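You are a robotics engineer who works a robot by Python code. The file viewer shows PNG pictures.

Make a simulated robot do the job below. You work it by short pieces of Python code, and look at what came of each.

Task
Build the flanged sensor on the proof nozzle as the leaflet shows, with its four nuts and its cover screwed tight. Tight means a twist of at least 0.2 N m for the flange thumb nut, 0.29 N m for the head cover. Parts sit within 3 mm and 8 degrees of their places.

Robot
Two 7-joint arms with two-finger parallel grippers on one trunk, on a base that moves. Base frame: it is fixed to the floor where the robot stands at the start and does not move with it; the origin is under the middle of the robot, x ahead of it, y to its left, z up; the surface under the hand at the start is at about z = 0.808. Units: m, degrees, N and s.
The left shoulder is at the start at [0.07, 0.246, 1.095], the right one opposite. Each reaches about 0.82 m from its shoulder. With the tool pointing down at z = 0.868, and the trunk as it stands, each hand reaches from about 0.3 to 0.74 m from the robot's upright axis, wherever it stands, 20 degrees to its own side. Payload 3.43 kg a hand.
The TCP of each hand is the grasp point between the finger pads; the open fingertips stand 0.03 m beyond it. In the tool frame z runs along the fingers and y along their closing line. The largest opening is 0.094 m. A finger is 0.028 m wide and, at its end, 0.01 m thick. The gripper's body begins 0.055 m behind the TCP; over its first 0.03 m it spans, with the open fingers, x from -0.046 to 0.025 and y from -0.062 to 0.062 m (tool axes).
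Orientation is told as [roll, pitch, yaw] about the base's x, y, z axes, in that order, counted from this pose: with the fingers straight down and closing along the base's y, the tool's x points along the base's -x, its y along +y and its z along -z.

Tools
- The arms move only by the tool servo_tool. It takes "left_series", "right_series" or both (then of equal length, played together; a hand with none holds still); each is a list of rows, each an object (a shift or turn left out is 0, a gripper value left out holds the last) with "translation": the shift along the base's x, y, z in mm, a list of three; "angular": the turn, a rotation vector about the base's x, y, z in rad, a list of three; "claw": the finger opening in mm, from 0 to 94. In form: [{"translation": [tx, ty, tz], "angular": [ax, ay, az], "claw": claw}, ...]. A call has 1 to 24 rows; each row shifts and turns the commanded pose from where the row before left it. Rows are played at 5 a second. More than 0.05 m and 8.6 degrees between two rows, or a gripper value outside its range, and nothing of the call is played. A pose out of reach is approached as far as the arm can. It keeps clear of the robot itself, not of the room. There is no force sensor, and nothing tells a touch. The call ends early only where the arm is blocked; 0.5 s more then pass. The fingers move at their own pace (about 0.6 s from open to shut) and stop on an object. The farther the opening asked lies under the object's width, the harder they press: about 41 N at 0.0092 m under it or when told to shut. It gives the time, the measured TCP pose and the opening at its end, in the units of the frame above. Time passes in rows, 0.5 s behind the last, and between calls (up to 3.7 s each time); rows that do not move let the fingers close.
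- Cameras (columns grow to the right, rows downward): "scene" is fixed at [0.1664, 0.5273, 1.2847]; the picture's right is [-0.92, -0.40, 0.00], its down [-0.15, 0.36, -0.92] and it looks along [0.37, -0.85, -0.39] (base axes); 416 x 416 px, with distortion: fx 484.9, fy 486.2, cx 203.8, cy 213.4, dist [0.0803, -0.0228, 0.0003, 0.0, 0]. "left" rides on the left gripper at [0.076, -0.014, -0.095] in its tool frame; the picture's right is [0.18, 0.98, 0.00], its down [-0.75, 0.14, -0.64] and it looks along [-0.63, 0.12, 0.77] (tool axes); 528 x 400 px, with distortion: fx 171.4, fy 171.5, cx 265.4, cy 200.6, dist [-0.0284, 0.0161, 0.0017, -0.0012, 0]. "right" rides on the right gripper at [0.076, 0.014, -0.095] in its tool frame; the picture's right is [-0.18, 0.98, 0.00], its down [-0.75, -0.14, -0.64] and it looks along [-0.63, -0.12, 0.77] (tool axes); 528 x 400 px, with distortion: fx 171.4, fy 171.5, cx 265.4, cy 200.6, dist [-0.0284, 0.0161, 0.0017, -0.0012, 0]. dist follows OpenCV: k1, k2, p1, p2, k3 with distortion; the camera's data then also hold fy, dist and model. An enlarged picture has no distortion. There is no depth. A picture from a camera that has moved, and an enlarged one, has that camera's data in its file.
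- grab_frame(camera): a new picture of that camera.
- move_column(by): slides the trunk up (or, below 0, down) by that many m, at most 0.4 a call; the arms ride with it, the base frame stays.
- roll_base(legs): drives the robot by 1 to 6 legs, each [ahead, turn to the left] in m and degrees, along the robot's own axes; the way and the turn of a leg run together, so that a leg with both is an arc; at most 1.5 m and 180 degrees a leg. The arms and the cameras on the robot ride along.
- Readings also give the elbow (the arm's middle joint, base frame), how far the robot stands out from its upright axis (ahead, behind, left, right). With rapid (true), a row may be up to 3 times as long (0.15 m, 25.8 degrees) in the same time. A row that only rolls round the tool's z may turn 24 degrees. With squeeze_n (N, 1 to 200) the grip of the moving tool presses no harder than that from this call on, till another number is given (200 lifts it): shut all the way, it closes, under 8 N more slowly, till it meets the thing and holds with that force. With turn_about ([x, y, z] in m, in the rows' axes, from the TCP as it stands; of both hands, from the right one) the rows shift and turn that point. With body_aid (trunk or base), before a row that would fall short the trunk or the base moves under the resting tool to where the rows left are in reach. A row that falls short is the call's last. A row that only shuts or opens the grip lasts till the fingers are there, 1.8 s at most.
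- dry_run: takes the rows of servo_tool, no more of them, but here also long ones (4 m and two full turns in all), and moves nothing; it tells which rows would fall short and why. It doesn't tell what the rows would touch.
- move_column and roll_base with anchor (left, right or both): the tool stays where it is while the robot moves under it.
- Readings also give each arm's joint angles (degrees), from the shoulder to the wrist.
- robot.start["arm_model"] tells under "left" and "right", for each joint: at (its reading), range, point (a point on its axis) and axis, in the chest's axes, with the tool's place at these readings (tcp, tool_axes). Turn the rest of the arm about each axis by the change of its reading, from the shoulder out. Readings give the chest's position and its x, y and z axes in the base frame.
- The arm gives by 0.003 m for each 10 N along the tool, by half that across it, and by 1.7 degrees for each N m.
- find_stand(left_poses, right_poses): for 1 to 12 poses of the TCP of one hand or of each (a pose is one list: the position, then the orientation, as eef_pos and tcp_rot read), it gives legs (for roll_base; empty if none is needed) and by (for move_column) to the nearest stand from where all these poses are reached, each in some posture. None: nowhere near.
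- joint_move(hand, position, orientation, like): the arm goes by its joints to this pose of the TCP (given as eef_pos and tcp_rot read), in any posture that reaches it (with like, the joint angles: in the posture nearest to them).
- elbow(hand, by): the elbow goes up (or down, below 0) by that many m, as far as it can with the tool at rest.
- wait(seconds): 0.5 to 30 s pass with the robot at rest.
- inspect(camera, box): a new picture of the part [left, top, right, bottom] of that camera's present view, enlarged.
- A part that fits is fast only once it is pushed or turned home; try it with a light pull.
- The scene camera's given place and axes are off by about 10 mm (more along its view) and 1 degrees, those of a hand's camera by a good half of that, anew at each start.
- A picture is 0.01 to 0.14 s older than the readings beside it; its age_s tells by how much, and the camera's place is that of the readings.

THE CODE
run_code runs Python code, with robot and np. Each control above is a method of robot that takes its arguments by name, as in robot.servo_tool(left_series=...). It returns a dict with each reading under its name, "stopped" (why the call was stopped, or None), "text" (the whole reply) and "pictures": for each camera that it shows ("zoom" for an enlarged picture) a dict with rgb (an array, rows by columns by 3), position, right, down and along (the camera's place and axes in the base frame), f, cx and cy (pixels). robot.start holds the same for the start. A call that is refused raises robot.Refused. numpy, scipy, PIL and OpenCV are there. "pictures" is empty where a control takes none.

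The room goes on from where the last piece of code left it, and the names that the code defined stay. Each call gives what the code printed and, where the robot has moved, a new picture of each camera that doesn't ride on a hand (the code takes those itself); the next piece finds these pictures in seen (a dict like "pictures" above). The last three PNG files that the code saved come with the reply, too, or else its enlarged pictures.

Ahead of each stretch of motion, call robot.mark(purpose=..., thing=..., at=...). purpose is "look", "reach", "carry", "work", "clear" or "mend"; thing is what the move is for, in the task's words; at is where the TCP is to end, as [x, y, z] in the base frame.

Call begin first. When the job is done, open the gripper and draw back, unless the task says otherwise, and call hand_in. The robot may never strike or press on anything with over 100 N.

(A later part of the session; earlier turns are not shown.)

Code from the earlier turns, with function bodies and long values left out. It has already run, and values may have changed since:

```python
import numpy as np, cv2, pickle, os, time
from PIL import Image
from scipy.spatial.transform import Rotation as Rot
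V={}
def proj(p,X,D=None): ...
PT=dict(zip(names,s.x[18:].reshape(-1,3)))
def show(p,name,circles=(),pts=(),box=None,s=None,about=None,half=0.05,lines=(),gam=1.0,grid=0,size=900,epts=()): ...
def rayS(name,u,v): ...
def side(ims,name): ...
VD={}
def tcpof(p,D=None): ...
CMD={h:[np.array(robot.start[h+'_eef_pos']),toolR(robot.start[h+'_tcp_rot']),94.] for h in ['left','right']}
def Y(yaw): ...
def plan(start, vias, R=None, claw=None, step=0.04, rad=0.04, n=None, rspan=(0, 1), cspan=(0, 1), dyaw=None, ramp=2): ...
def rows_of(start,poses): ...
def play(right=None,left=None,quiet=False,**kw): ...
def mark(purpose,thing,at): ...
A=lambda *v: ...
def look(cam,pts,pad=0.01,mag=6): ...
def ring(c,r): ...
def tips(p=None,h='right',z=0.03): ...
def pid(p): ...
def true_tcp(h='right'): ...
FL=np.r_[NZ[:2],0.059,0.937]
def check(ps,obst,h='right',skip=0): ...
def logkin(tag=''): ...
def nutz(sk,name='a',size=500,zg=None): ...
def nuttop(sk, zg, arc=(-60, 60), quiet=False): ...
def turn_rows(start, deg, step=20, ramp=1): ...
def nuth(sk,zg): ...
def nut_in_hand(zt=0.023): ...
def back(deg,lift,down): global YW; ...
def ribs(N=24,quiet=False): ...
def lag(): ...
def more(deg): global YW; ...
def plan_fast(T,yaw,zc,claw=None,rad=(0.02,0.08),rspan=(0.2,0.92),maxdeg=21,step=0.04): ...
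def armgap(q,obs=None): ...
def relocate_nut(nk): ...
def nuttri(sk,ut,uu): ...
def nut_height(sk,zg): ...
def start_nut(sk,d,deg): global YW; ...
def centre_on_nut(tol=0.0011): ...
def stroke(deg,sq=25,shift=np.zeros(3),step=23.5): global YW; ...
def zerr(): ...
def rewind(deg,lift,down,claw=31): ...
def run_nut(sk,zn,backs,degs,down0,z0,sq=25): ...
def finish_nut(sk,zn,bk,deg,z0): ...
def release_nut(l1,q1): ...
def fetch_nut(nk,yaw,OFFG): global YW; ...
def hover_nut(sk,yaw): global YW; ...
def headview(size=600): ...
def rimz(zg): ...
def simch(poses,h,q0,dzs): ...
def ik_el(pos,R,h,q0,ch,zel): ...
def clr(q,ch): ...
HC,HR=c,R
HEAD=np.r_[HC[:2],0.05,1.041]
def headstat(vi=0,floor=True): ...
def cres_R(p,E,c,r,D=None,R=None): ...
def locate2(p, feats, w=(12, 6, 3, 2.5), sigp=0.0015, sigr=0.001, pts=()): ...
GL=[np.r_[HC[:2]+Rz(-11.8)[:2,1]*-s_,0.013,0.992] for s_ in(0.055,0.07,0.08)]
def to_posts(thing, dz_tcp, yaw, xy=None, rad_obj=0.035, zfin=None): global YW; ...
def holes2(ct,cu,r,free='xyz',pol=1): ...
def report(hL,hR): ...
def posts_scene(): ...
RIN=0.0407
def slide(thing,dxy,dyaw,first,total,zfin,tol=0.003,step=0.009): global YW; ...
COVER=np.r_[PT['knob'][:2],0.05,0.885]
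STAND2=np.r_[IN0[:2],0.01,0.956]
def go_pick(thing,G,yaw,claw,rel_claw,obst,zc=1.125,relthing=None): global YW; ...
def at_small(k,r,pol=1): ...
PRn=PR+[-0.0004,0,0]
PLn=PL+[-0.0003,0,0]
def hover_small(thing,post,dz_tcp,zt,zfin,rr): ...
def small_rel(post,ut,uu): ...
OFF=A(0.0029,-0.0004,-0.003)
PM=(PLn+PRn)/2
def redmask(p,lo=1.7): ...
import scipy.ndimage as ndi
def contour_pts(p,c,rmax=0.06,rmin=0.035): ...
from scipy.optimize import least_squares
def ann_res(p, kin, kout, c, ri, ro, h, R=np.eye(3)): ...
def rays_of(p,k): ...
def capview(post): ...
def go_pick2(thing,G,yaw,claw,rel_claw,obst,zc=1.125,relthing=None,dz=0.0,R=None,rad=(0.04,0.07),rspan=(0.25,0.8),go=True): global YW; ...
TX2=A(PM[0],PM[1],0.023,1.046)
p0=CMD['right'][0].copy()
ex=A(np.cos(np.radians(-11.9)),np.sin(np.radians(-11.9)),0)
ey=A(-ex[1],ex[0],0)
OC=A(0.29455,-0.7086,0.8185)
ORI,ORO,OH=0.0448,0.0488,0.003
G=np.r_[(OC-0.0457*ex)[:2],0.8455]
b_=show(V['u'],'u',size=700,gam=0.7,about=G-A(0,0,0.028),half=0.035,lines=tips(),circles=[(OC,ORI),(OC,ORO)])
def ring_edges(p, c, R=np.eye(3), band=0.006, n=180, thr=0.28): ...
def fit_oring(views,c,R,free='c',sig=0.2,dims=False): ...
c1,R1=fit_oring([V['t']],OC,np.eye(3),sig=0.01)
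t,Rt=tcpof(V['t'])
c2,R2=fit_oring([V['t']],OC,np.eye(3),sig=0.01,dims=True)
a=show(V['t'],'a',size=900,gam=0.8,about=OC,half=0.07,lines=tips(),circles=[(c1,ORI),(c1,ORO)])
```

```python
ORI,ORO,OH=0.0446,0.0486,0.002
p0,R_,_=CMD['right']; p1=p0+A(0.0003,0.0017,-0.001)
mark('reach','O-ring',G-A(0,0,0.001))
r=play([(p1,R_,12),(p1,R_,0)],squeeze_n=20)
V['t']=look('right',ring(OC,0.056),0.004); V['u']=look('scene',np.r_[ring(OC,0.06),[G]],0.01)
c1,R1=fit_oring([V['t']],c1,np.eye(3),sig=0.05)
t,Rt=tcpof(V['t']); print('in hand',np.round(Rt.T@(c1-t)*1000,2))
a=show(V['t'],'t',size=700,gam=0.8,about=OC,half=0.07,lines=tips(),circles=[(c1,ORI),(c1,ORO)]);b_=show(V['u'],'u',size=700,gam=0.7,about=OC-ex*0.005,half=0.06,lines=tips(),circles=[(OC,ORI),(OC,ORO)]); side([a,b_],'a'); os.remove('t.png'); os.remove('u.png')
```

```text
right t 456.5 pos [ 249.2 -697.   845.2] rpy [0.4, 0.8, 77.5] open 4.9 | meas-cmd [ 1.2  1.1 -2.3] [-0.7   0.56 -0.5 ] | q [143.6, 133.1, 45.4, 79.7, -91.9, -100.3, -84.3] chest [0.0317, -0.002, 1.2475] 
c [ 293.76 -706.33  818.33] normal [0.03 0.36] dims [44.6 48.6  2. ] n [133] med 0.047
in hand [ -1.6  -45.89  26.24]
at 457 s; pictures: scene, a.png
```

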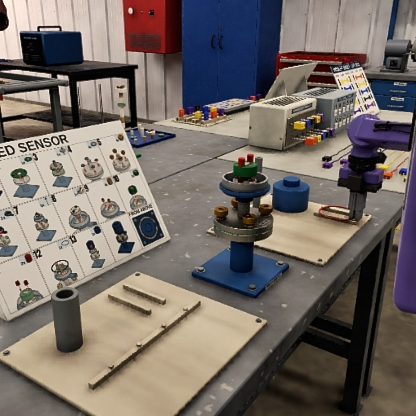

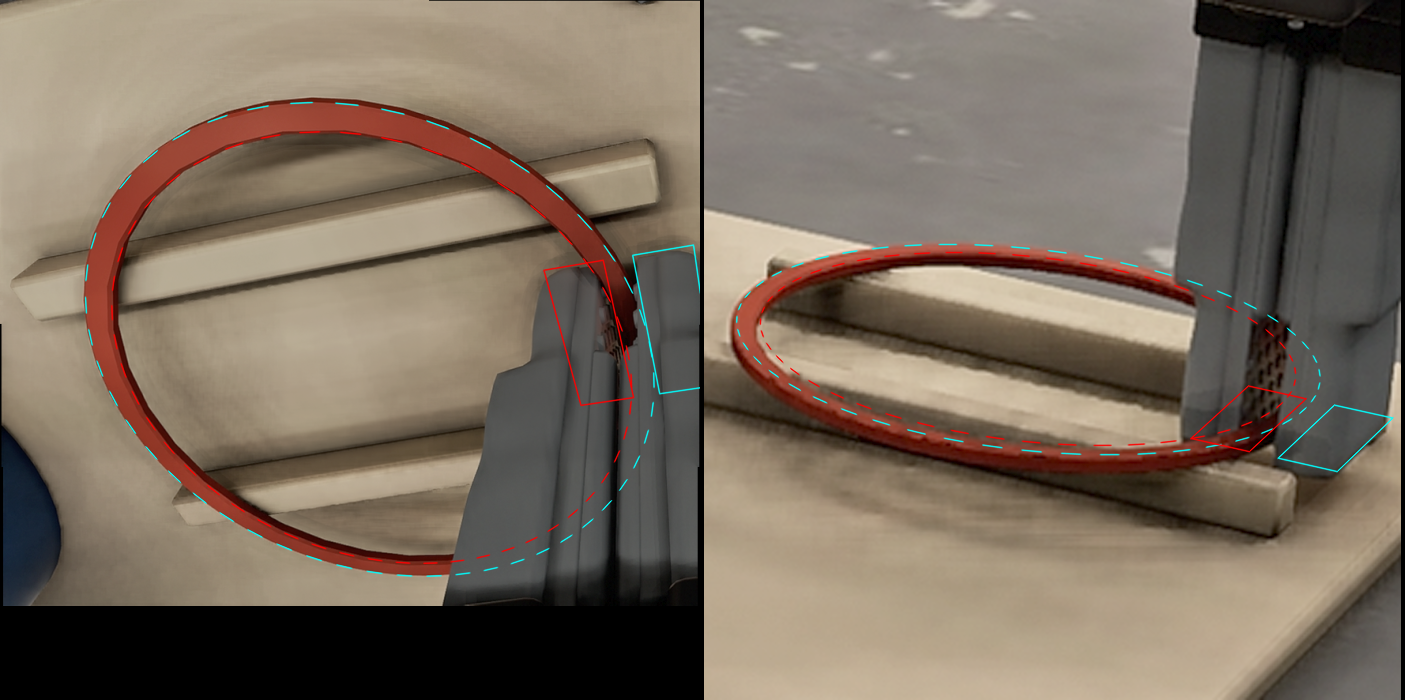

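```python
OH_in=A(-0.0016,-0.0459,0.0262)
Rp=Rot.from_rotvec(ey*np.radians(4)).as_matrix()@Y(78)
Tc=A(HC[0],HC[1],1.0150); T=Tc-Rp@OH_in-OFF
ps=plan(CMD['right'],[np.r_[CMD['right'][0][:2],1.108],np.r_[T[:2],1.108],T],R=Rp,step=0.036,rad=[0.10,0.03],rspan=(0.3,0.8),ramp=3)
# clearance of the ring against caps/transmitter and head
prev=CMD['right']; best=[9,9,9]
for p,R_,c_ in ps:
    for s in np.linspace(0.2,1,5):
        q=prev[0]+(p-prev[0])*s+OFF; an=np.linspace(0,6.283,60); X=q+(OH_in+np.c_[0.0466*np.cos(an),0.0466*np.sin(an),0.003+0*an])@R_.T
        for i,o in enumerate([TX2,np.r_[HC[:2],0.05,1.005],COVER]):
            best[i]=min(best[i],np.maximum(np.linalg.norm(X[:,:2]-o[:2],axis=1)-o[2]-0.002,X[:,2]-o[3]).min())
    prev=(p,R_,c_)
print(len(ps),np.round(best,4),check(ps,[np.r_[PM[:2],0.023,1.033],np.r_[PLn[:2],0.0065,1.046],np.r_[PRn[:2],0.0065,1.046],HEAD]))
txt=robot.dry_run(right_series=rows_of(CMD['right'],ps))['text']; print(txt[:200])
```

```text
22 [0.0144 0.0038 0.0342] [10, 20, 20, -16]
every row is in reach
at 457 s; pictures: scene
```

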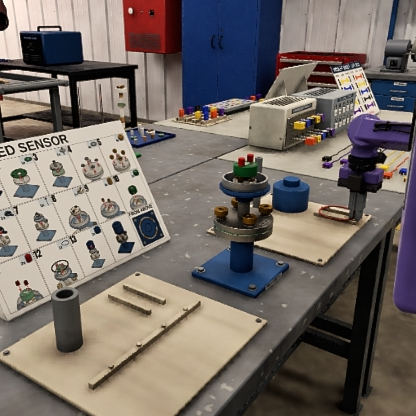

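```python
print(HEAD, check(ps,[np.r_[HC[:2],0.049,1.005],FL,*GL]), ps[-1][0]+OFF)
```

```text
[ 0.435  -0.3338  0.05    1.041 ] [9, 77, 39, 50, 57] [ 0.3917 -0.3262  1.0443]
at 457 s; pictures: none, as the robot has not moved
```

```python
mark('carry','O-ring',T+OFF-A(0,0,0.007)); r=play(ps)
def oview(c=None,R=None):
    global oc,oR
    V['t']=look('right',ring(HC+A(0,0,0.005),0.058),0.006); V['u']=look('scene',np.r_[ring(HC+A(0,0,0.02),0.06),ring(HC-A(0,0,0.02),0.06)],0.004)
    t,Rt=tcpof(V['t'])
    oc=t+Rt@OH_in if c is None else c; oR=Rt@Y(78).T if R is None else R
    a=show(V['t'],'t',size=750,gam=0.8,about=HC,half=0.065,circles=[(HC,0.040),(HC,0.044)]);b_=show(V['u'],'u',size=750,gam=0.7,about=HC+A(0,0,0.003),half=0.058,circles=[(HC,0.044)]); side([a,b_],'a'); os.remove('t.png'); os.remove('u.png')
oview(); print(oc-HC,zerr())
```

```text
right t 462.3 pos [ 390.4 -325.7 1043.5] rpy [4.3, 0.3, 77.6] open 4.9 | meas-cmd [ 1.6  0.1 -3.8] [-0.22  0.36 -0.4 ] | q [104.2, 87.7, 74.7, 131.2, -52.3, -110.1, 1.4] chest [0.0317, -0.0021, 1.2476] 
[-0.0016  0.0001  0.0101] -0.0038381901817334807
at 462 s; pictures: scene, a.png
```

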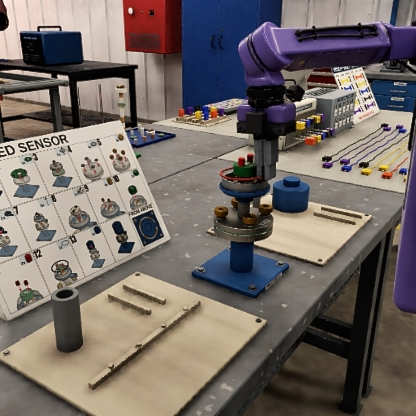

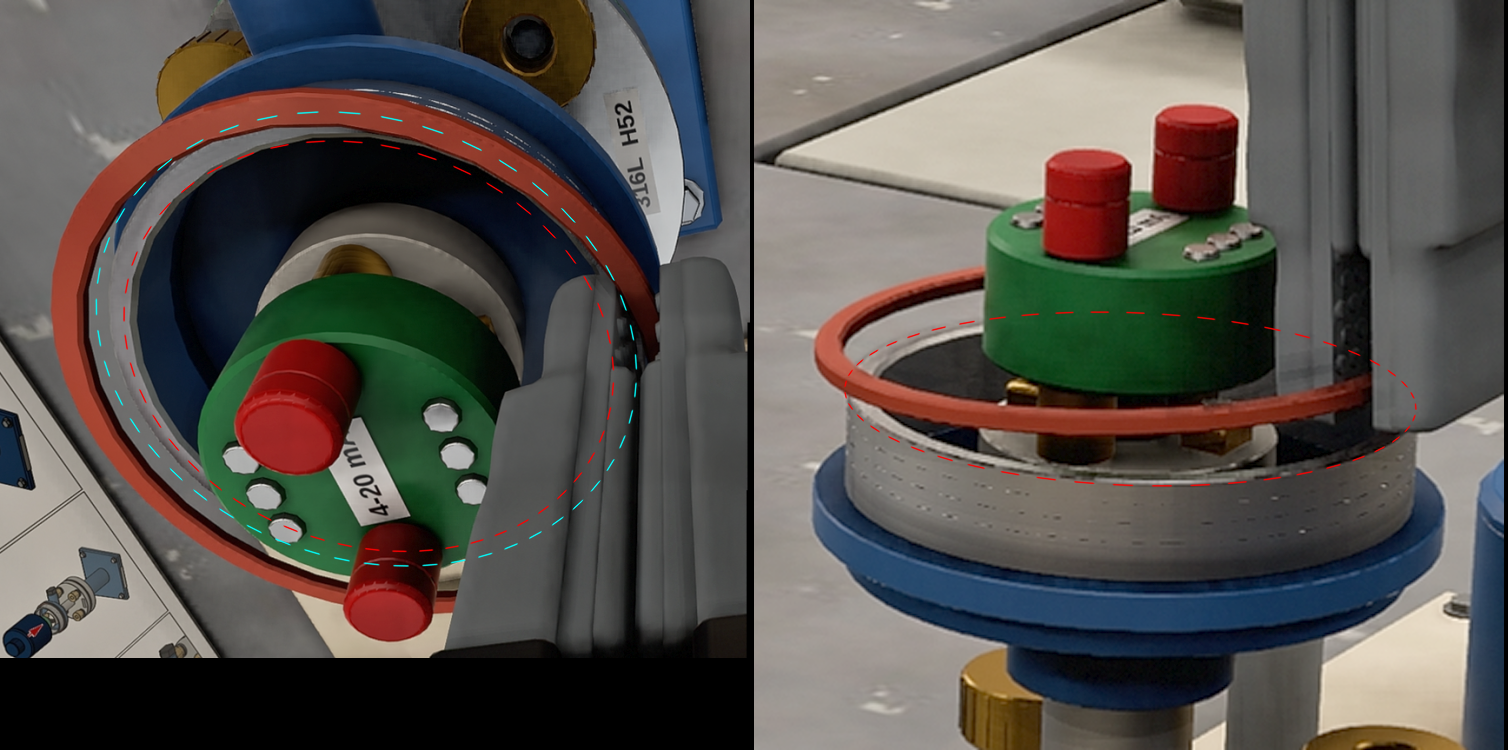

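```python
locate2(V['t'],[(HC,RIN,dict(pol=1,R=HR,arc=(215,400))),(HC-HR[:,2]*0.0155,0.049,dict(R=HR,arc=(205,250)))],w=(25,12,6,3),sigp=0.002)
t,Rt=tcpof(V['t']); oc=t+Rt@OH_in; oR=Rt@Y(78).T
oc1,oR1=fit_oring([V['t']],oc,oR,sig=0.03); print('rel',np.round((oc1-HC)*1000,2),'in hand',np.round(Rt.T@(oc1-t)*1000,2))
oc2,oR2=fit_oring([V['t'],V['u']],oc1,oR1,sig=0.03); print('rel',np.round((oc2-HC)*1000,2))
def circ3(c,r,R,n=73): 
    an=np.linspace(0,2*np.pi,n); return c+np.c_[r*np.cos(an),r*np.sin(an),0*an]@R.T
L=[circ3(oc2,ORI,oR2),circ3(oc2,ORO,oR2)]
a=show(V['t'],'t',size=750,gam=0.8,about=HC,half=0.065,circles=[(HC,RIN),(HC,0.044),(HC-HR[:,2]*0.0155,0.049)],lines=L);b_=show(V['u'],'u',size=750,gam=0.7,about=HC+A(0,0,0.003),half=0.058,circles=[(HC,0.044)],lines=L); side([a,b_],'a'); os.remove('t.png'); os.remove('u.png')
```

```text
hand err [ 3.63  0.3  -2.85] [ 0.01 -0.    0.  ] ['26/37(-0.2)', '2/9(+1.5)'] [] true-cmd [ 5.16  0.4  -5.82]
c [ 436.86 -333.56 1012.08] normal [ 3.76 -0.95] dims [44.6 48.6  2. ] n [121] med 0.065
rel [1.84 0.26 7.41] in hand [ -1.44 -45.74  26.05]
c [ 435.23 -334.   1015.51] normal [ 5.33 -0.41] dims [44.6 48.6  2. ] n [121, 61] med 0.185
rel [ 0.21 -0.18 10.84]
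at 462 s; pictures: a.png
```

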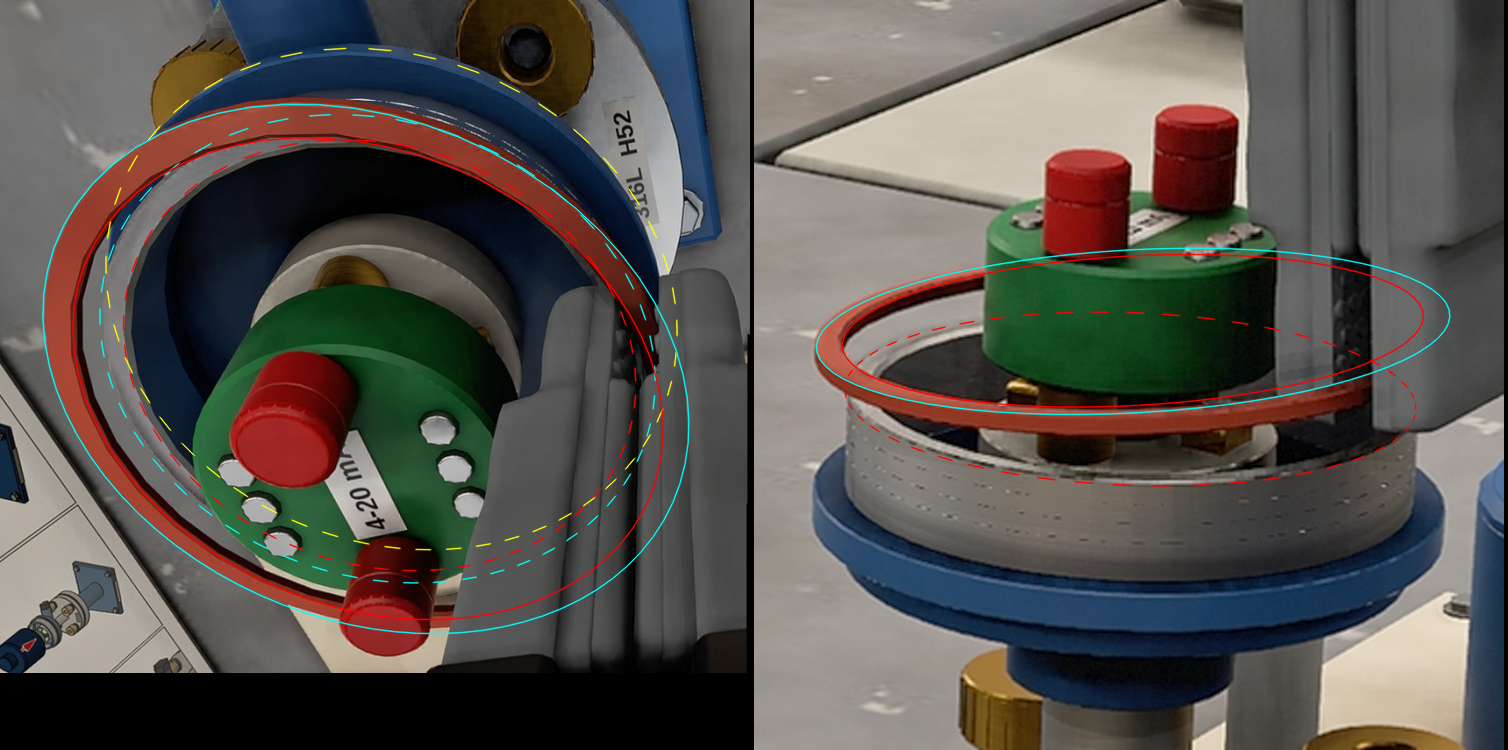

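```python
VD[pid(V['t'])]=np.zeros(6)
show(V['t'],'t',size=1400,gam=0.7,about=HC,half=0.06)
print(HR[:,2])
```

```text
[ 0.0062 -0.0128  0.9999]
at 462 s; pictures: t.png
```

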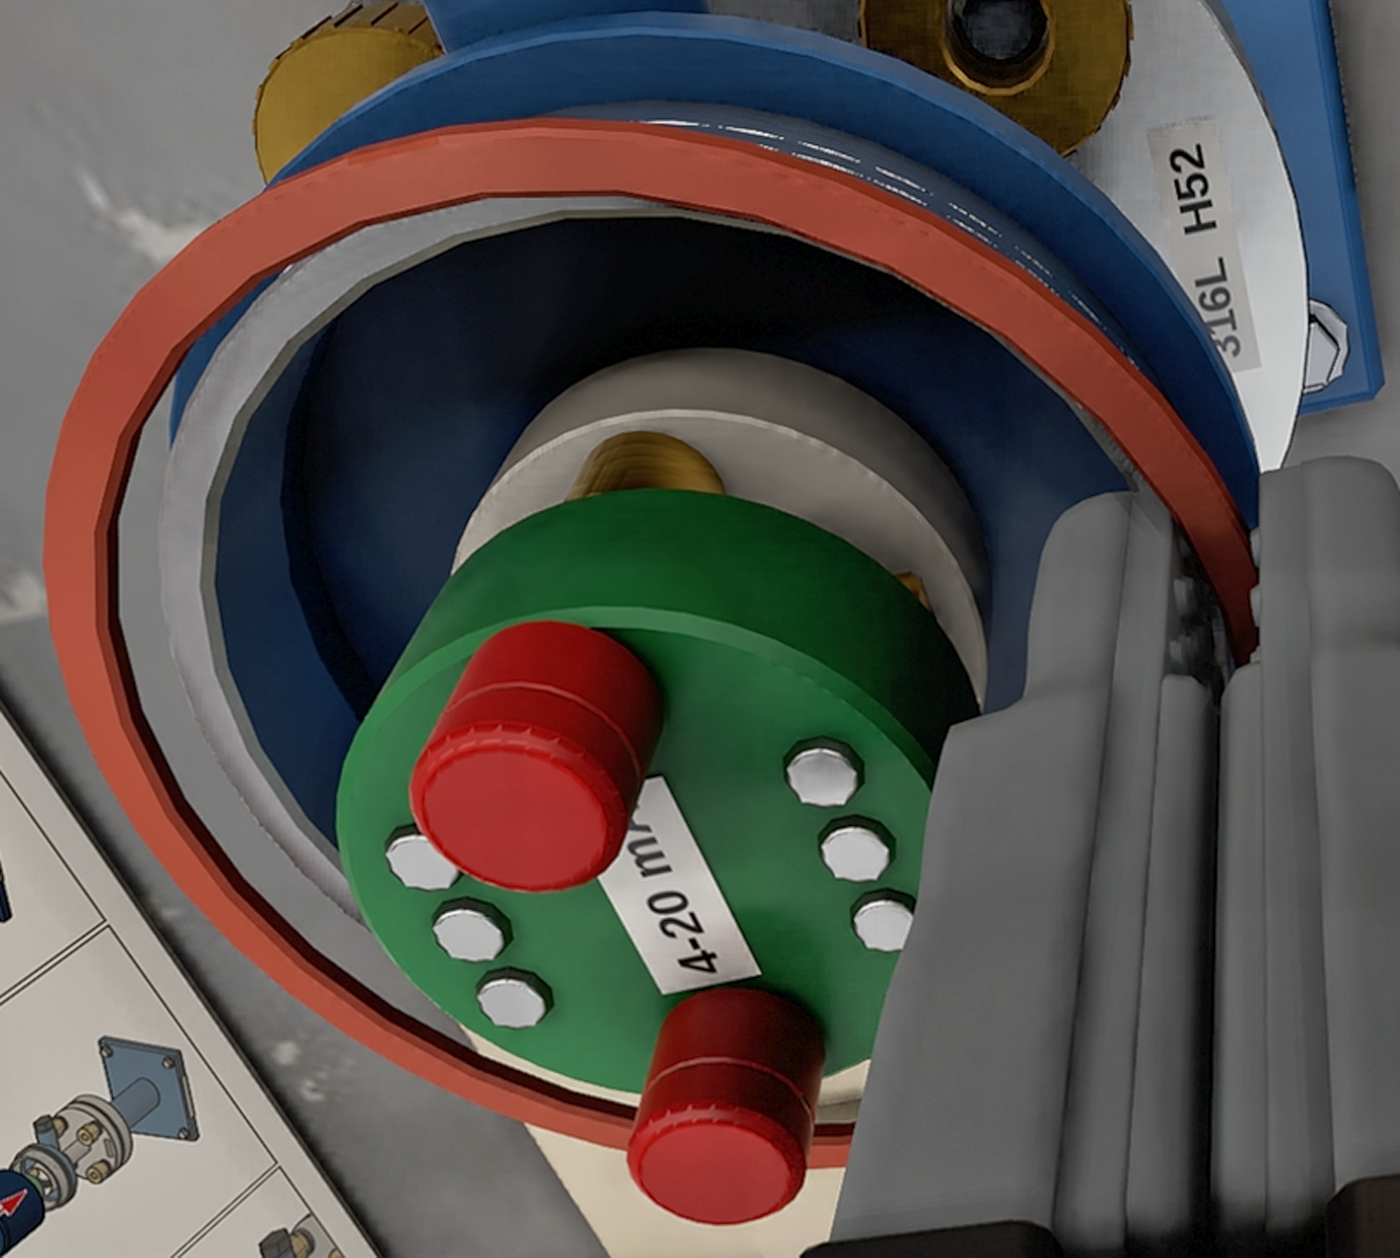

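```python
Pin=[(543,211),(440,243),(342,298),(290,337),(238,413),(206,494),(199,583),(210,635),(228,693),(262,768),(318,846),(1080,400),(1135,470),(840,1103)]
Pout=[(280,276),(230,325),(185,400),(165,470),(160,550),(172,650),(205,740),(265,828),(350,912)]
Pb=[(690,99),(780,110),(870,142),(960,190),(1040,250),(1110,320)]
def pres(name,P,c,r,R,dz=0):
    out=[]
    for u,v in P:
        o,d=rayS(name,u,v); ol=(o-c)@R; dl=d@R; tt=(dz-ol[2])/dl[2]; out.append(np.linalg.norm(ol[:2]+dl[:2]*tt)-r)
    return np.array(out)*1000
f=lambda x:np.r_[pres('t',Pin,x[:3],x[3],HR),pres('t',Pout,x[:3],0.044,HR,-0.0006),0.5*pres('t',Pb,x[:3],0.044,HR,-0.015),(x[3]-0.0407)*2000]
s=least_squares(f,np.r_[HC,0.0407],x_scale=1e-3); hc=s.x[:3]; print(np.round((s.x-np.r_[HC,0])*1000,2)); print(np.round(s.fun,2))
t,Rt=tcpof(V['t']); oc=t+Rt@OH_in; oR=Rt@Y(78).T
oc1,oR1=fit_oring([V['t']],oc,oR,sig=0.03); print('rel',np.round((oc1-hc)*1000,2))
# scene view alone for height
oc3,oR3=fit_oring([V['u']],HC+(oc1-hc),oR1,sig=0.003); print('rel scene',np.round((oc3-HC)*1000,2))
L=[circ3(HC+oc1-hc,ORI,oR1),circ3(HC+oc1-hc,ORO,oR1)]
show(V['u'],'u',size=1000,gam=0.7,about=HC+A(0,0,0.003),half=0.058,circles=[(HC,0.044)],lines=L)
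```

```text
[-4.71  0.28  5.51 40.92]
[ 0.52  0.37  0.37  0.7   0.51  0.5   0.23 -0.31 -0.73 -1.04 -1.48 -1.02 -1.33  3.58  0.64  0.83  0.78  0.52  0.13 -0.06 -0.3  -1.02 -1.82  0.2   0.14 -0.18
 -0.51 -0.82 -1.02  0.43]
c [ 433.23 -333.87 1014.93] normal [ 3.76 -0.94] dims [44.6 48.6  2. ] n [121] med 0.065
rel [ 2.92 -0.33  4.75]
c [ 442.34 -352.6  1008.79] normal [ 4.12 -0.68] dims [44.6 48.6  2. ] n [54] med 0.105
rel scene [  7.32 -18.77   4.12]
at 462 s; pictures: u.png
```

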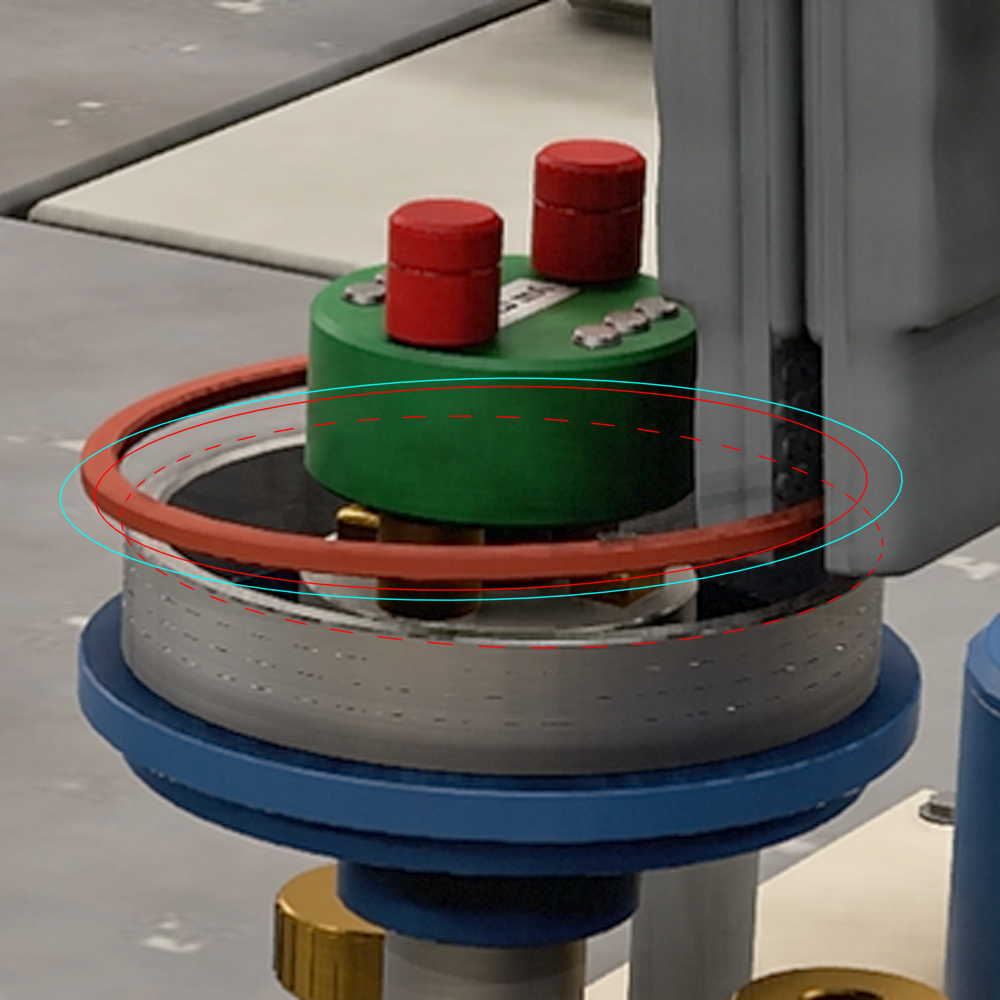

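```python
Pin=Pin[:-1]
def f(x):
    R=Rot.from_rotvec(np.r_[x[4:6],0]).as_matrix()@HR
    return np.r_[pres('t',Pin,x[:3],x[3],R),pres('t',Pout,x[:3],0.044,R,-0.0006),0.5*pres('t',Pb,x[:3],0.044,R,-0.015),(x[3]-0.0407)*500,x[4:6]/0.01*0.2]
s=least_squares(f,np.r_[HC,0.0407,0,0],x_scale=1e-3); hc=s.x[:3]; print(np.round((s.x[:4]-np.r_[HC,0])*1000,2),np.degrees(s.x[4:])); print(np.round(s.fun,2))
print('rel',np.round((oc1-hc)*1000,2))
L=[circ3(HC+oc1-hc,ORI,oR1),circ3(HC+oc1-hc,ORO,oR1)]
show(V['u'],'u',size=1000,gam=0.7,about=HC+A(0,0,0.003),half=0.058,circles=[(HC,0.044)],lines=L)
```

```text
[-1.94  0.23 -0.14 40.67] [-0.5968 -0.4872]
[ 0.04 -0.23 -0.25  0.12  0.03  0.21  0.22 -0.13 -0.29 -0.17 -0.06  0.18  0.32 -0.09  0.14  0.2   0.07 -0.11  0.06  0.24  0.06 -0.08  0.04  0.09 -0.1  -0.26
 -0.37 -0.34 -0.02 -0.21 -0.17]
rel [ 0.14 -0.28 10.4 ]
at 462 s; pictures: u.png
```

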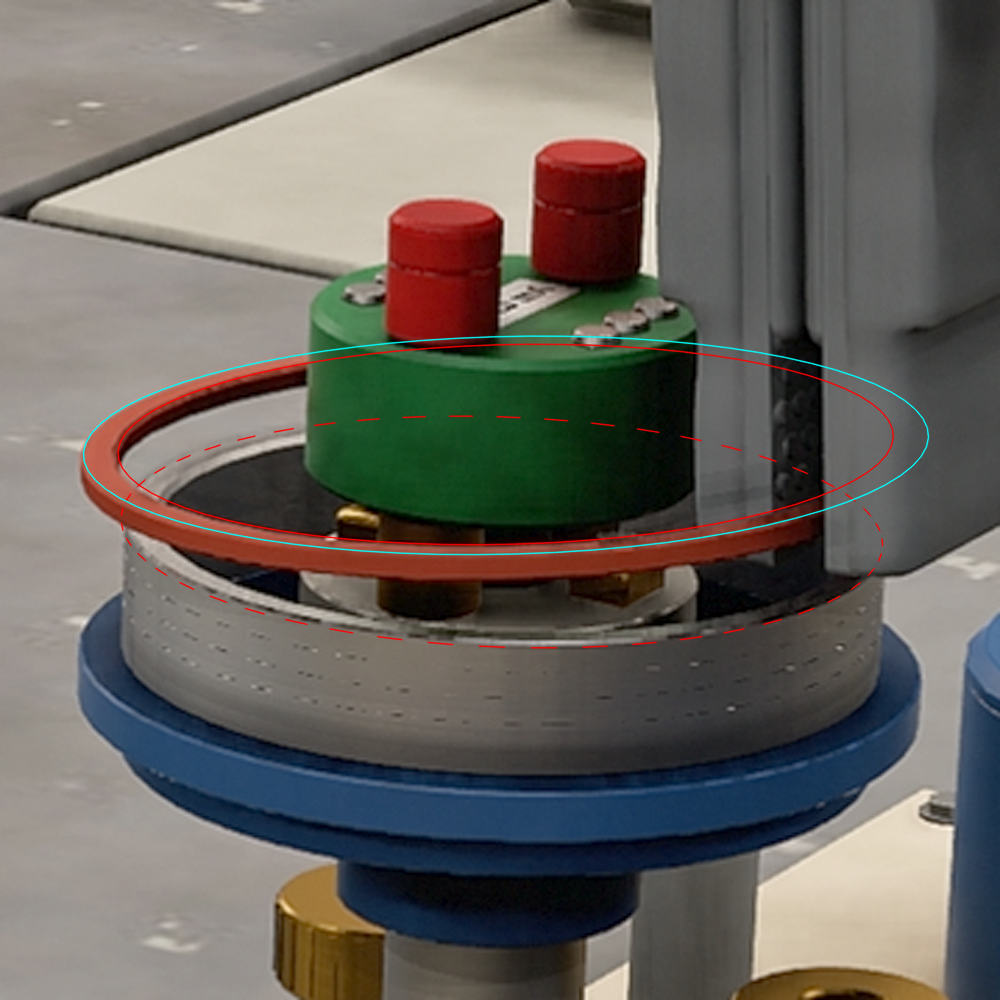

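```python
Z0=zerr(); p0=CMD['right'][0].copy()
mark('carry','O-ring',p0+OFF-A(0,0,0.008))
ps=plan(CMD['right'],[p0+A(0,0.0003,-0.006),p0+A(-0.0006,0.0004,-0.008)],step=0.003,rad=0.001)
r=play(ps); print('held up',(zerr()-Z0)*1000)
oview()
```

```text
right t 463.3 pos [ 389.4 -325.2 1038.6] rpy [4.1, 0.3, 77.6] open 4.9 | meas-cmd [ 1.2  0.2 -0.7] [-0.27  0.16 -0.4 ] | q [103.6, 87.8, 74.2, 131.4, -53.9, -108.7, 0.7] chest [0.0315, -0.002, 1.2476] 
held up 3.0999999999998806
at 463 s; pictures: scene, a.png
```

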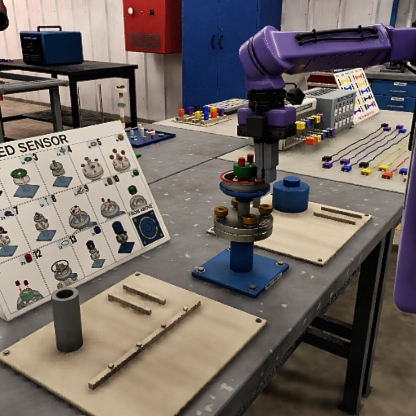

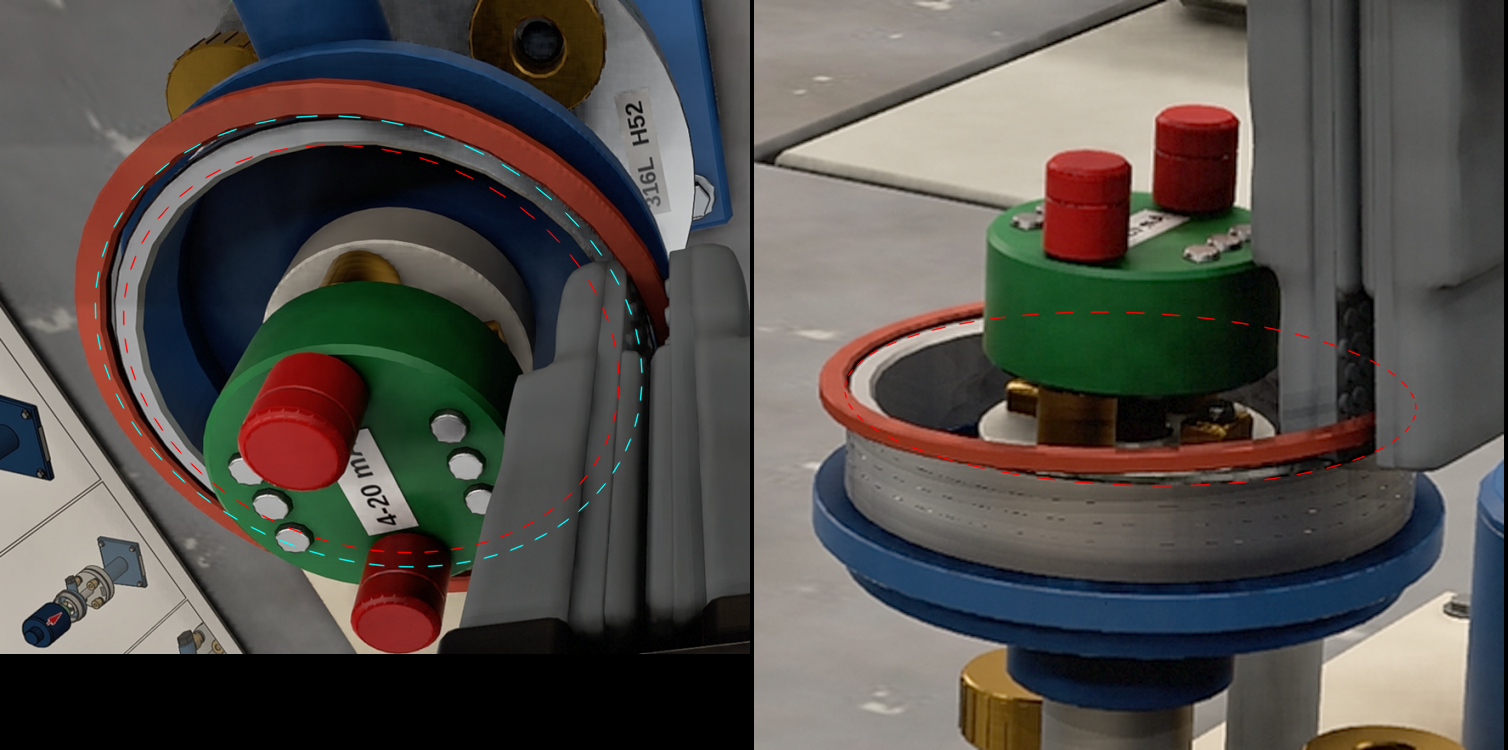

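```python
a=show(V['u'],'u',size=1400,gam=0.6,about=HC+A(0,0,0.003),half=0.056)
b=show(V['t'],'t',size=1200,gam=0.7,about=HC,half=0.056)
t,Rt=tcpof(V['t']); oc=t+Rt@OH_in; oR=Rt@Y(78).T
oc1,oR1=fit_oring([V['t']],oc,oR,sig=0.03); print('in hand',np.round(Rt.T@(oc1-t)*1000,2), t)
```

```text
c [ 432.12 -333.46 1009.02] normal [ 3.26 -1.13] dims [44.6 48.6  2. ] n [108] med 0.177
in hand [ -1.43 -45.72  25.87] [ 0.3891 -0.3254  1.0381]
at 463 s; pictures: u.png, t.png
```

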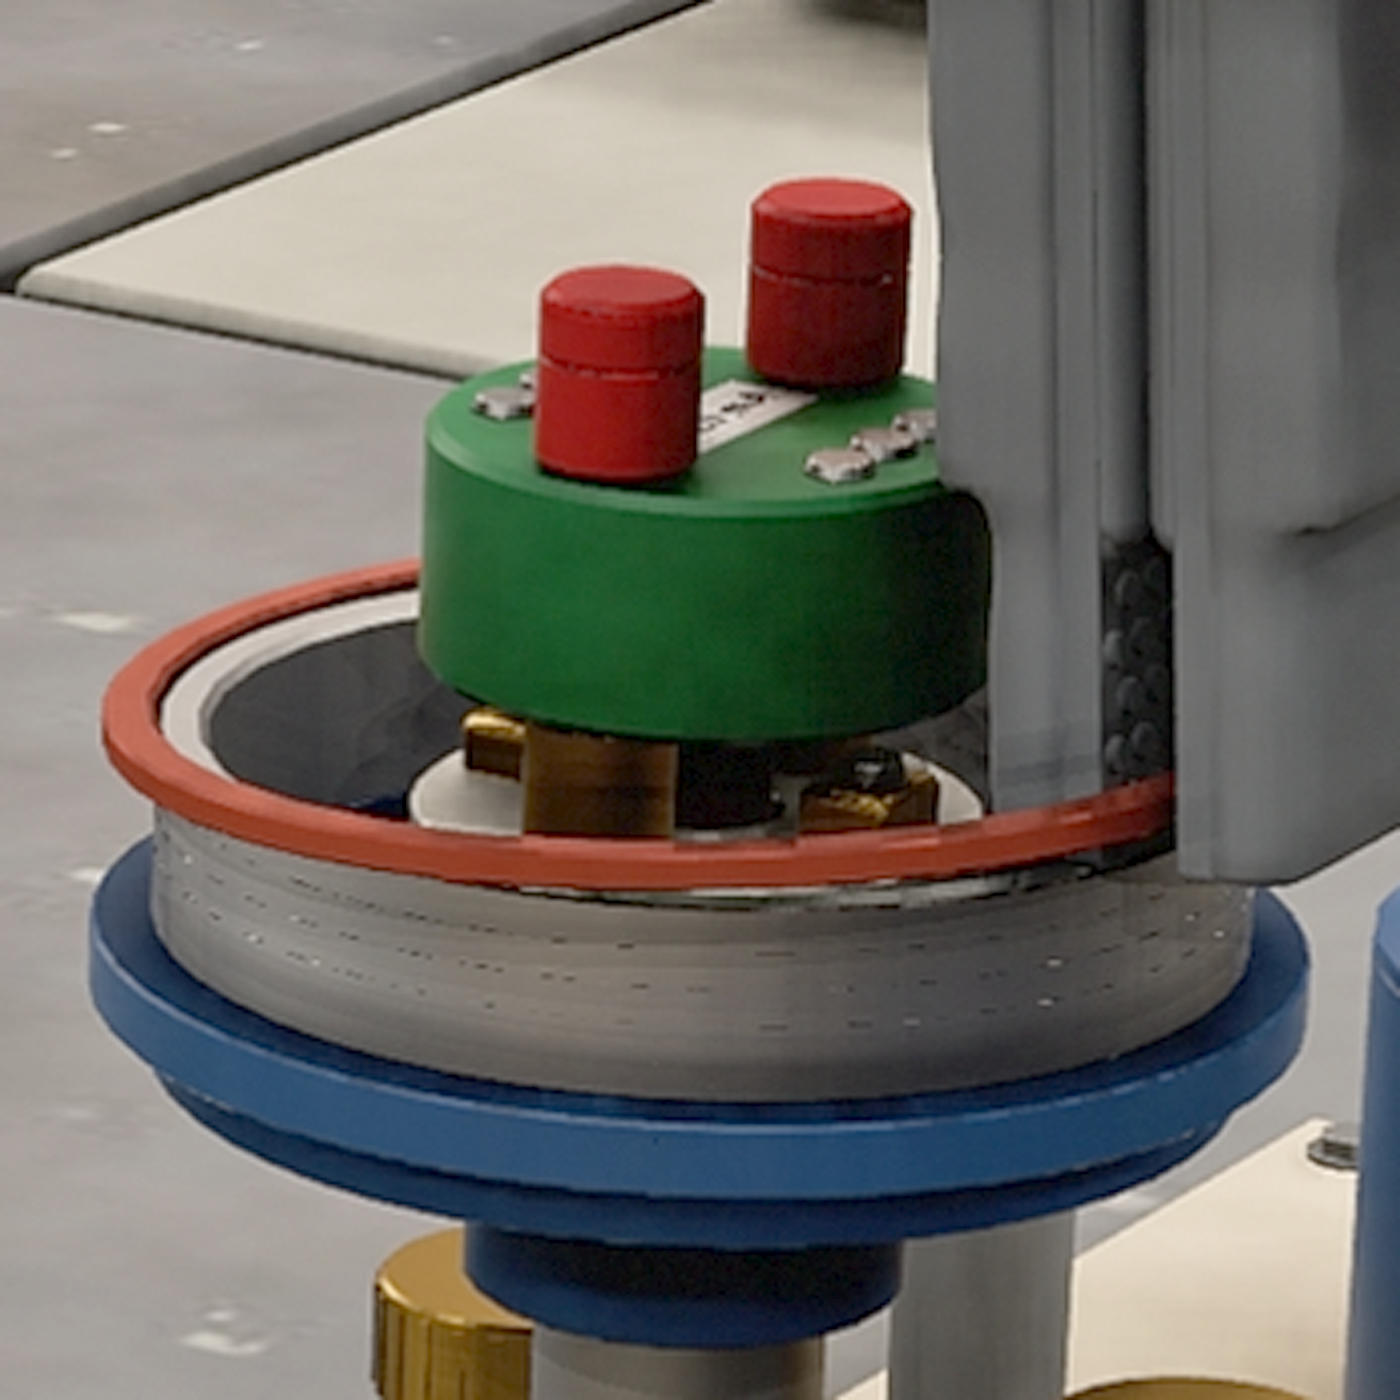

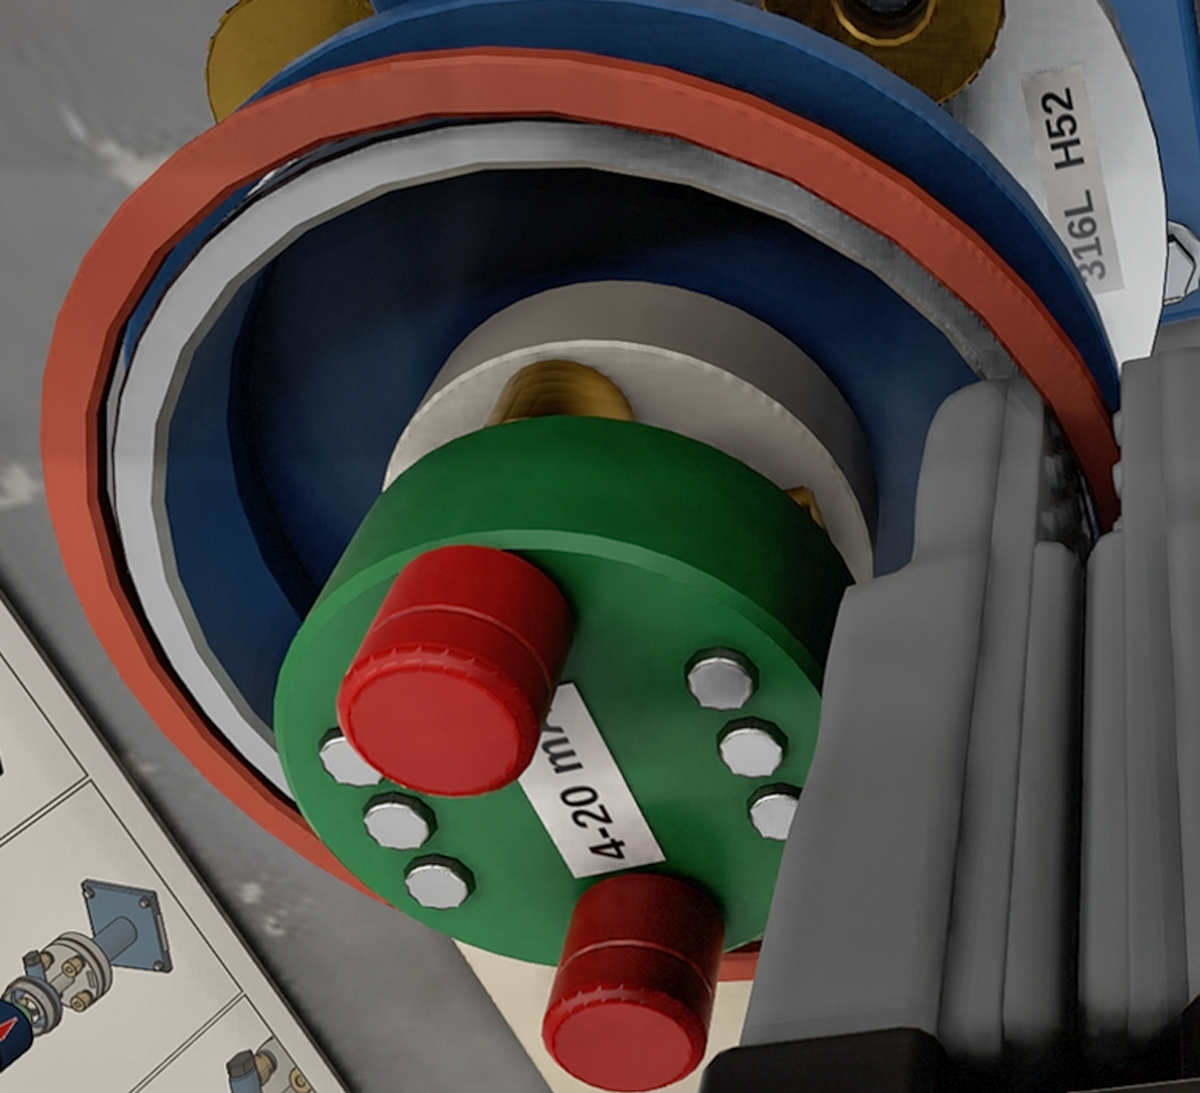

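```python
Pin=[(470,163),(575,160),(690,178),(795,214),(880,270),(950,338),(385,192),(310,222),(245,264),(205,310),(172,385),(155,455),(152,515),(165,585),(190,655),(230,715),(272,745)]
Pout=[(300,165),(230,220),(165,290),(128,365),(113,450),(118,540),(145,630),(200,720),(255,775),(420,128),(540,121),(660,135)]
def f(x):
    R=Rot.from_rotvec(np.r_[x[4:6],0]).as_matrix()@HR
    return np.r_[pres('t',Pin,x[:3],x[3],R),pres('t',Pout,x[:3],x[6],R,-0.0003),(x[3]-0.0407)*1000,x[4:6]/0.01*0.2,(x[6]-0.0438)*1000]
s=least_squares(f,np.r_[HC,0.0407,0,0,0.0438],x_scale=1e-3,loss='soft_l1',f_scale=0.2); hc=s.x[:3]; print(np.round((s.x-np.r_[HC,0,0,0,0])*1000,2),np.degrees(s.x[4:6])); print(np.round(s.fun,2))
print('rel',np.round((oc1-hc)*1000,2))
Oin=[(120,335),(90,410),(86,470),(100,560),(140,660),(200,745),(165,255),(240,185),(330,145),(440,118),(550,112),(660,128),(780,172),(900,245),(1000,340)]
print(np.round(pres('t',Oin,oc1,ORI,oR1),2))
L=[circ3(HC+oc1-hc,ORI,oR1),circ3(HC+oc1-hc,ORO,oR1)]
show(V['u'],'u',size=1000,gam=0.7,about=HC+A(0,0,0.003),half=0.058,circles=[(HC,0.044)],lines=L)
```

```text
[ -2.76   1.07   1.52  40.67   4.17 -10.72  43.8 ] [ 0.2387 -0.6144]
[ 0.18  0.11  0.18  0.41  0.02 -0.43 -0.44 -0.15  0.2   0.15 -0.31 -0.29 -0.12 -0.06  0.32  0.24 -1.2   0.41 -0.06  0.04  0.02 -0.12 -0.01  0.24  0.3  -0.14
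  0.07 -0.27 -0.33 -0.03  0.08 -0.21  0.  ]
rel [-0.14 -0.71  2.83]
[-0.35  0.29  0.4   0.54  0.94  1.19 -0.12  0.07 -0.19 -0.06  0.23  0.38  0.26  0.12  0.01]
at 463 s; pictures: u.png
```

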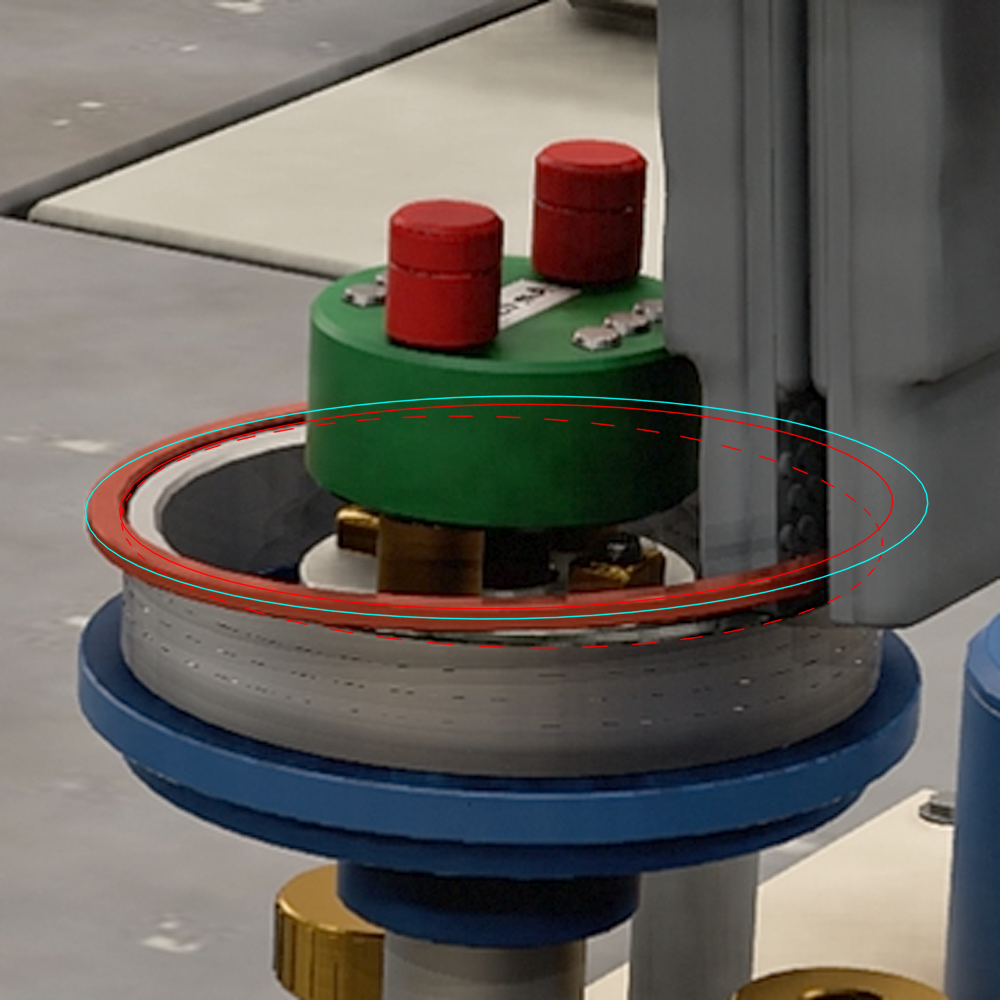

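```python
p0,R_,_=CMD['right']; p1=p0+A(0.0,0.0006,0.0022)
mark('carry','O-ring',p1+OFF)
r=play([(p1,R_,0),(p1,R_,0),(p1,R_,11)])
oview()
```

```text
right t 464.4 pos [ 388.7 -324.3 1039.7] rpy [4.2, 0.2, 77.6] open 10.9 | meas-cmd [ 0.5  0.5 -1.8] [-0.15  0.24 -0.4 ] | q [103.7, 87.8, 74.1, 131.6, -53.6, -108.9, 1.0] chest [0.0316, -0.0019, 1.2476]
at 464 s; pictures: scene, a.png
```

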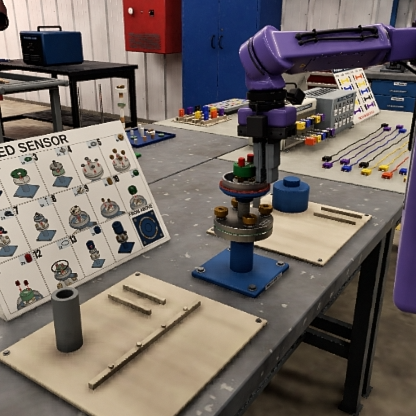

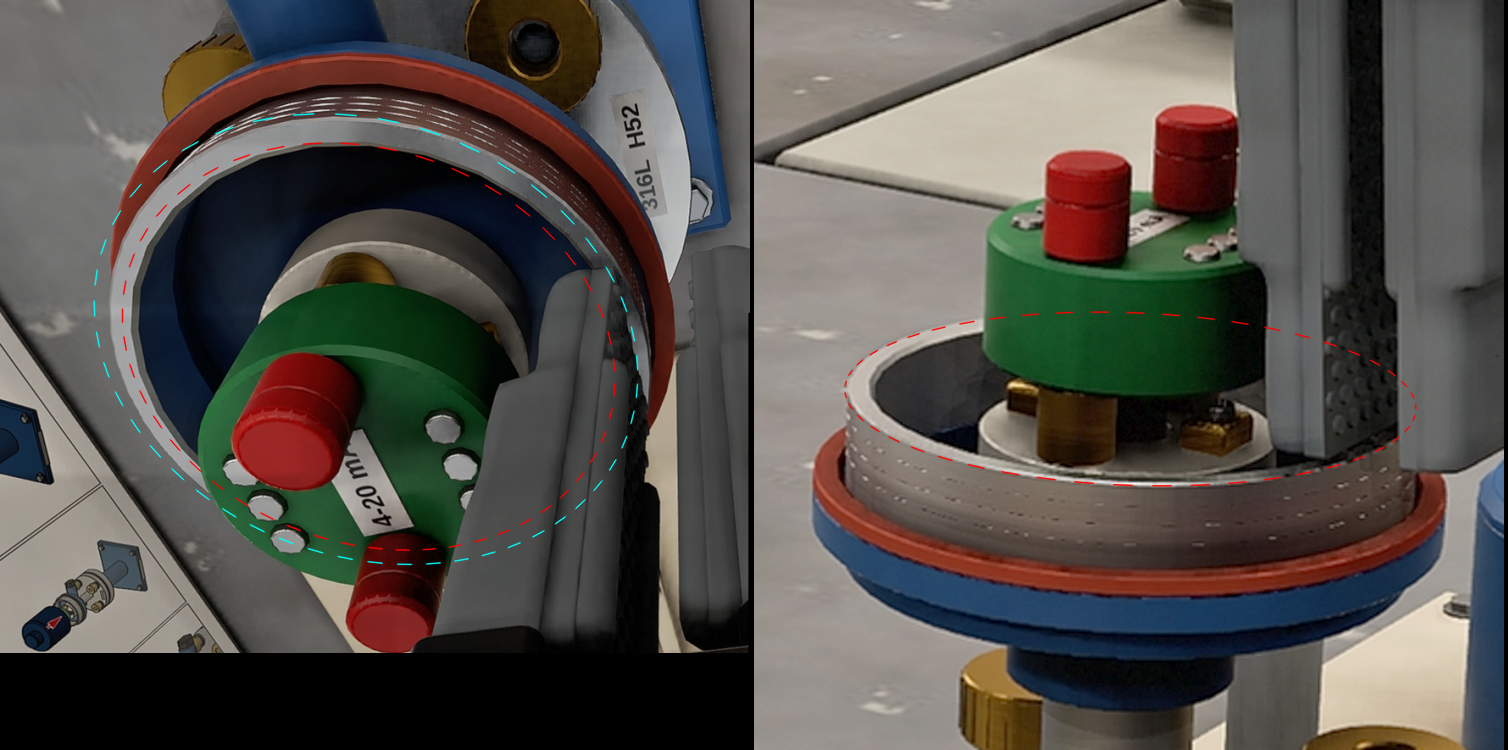

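```python
K=PT['knob']
V['sc']=look('scene',np.r_[ring(K,0.055),ring(K-A(0,0,0.085),0.055)],0.004)
cs=[(K,0.0185),(K-A(0,0,0.016),0.049),(np.r_[K[:2],0.8045],0.049)]
a=show(V['sc'],'t',about=K-A(0,0,0.035),half=0.07,size=750,gam=0.7,circles=cs); b=show(V['r0'],'u',about=K-A(0,0,0.035),half=0.07,size=750,gam=0.7,circles=cs); side([a,b],'a'); os.remove('t.png'); os.remove('u.png')
z=robot.inspect(camera='scene',box=[80,228,135,268])['pictures']['zoom']['rgb']; print(z.shape); Image.fromarray(cv2.resize(z,None,fx=3,fy=3,interpolation=cv2.INTER_CUBIC)).save('b.png')
```

```text
(416, 416, 3)
at 464 s; pictures: a.png, b.png
```

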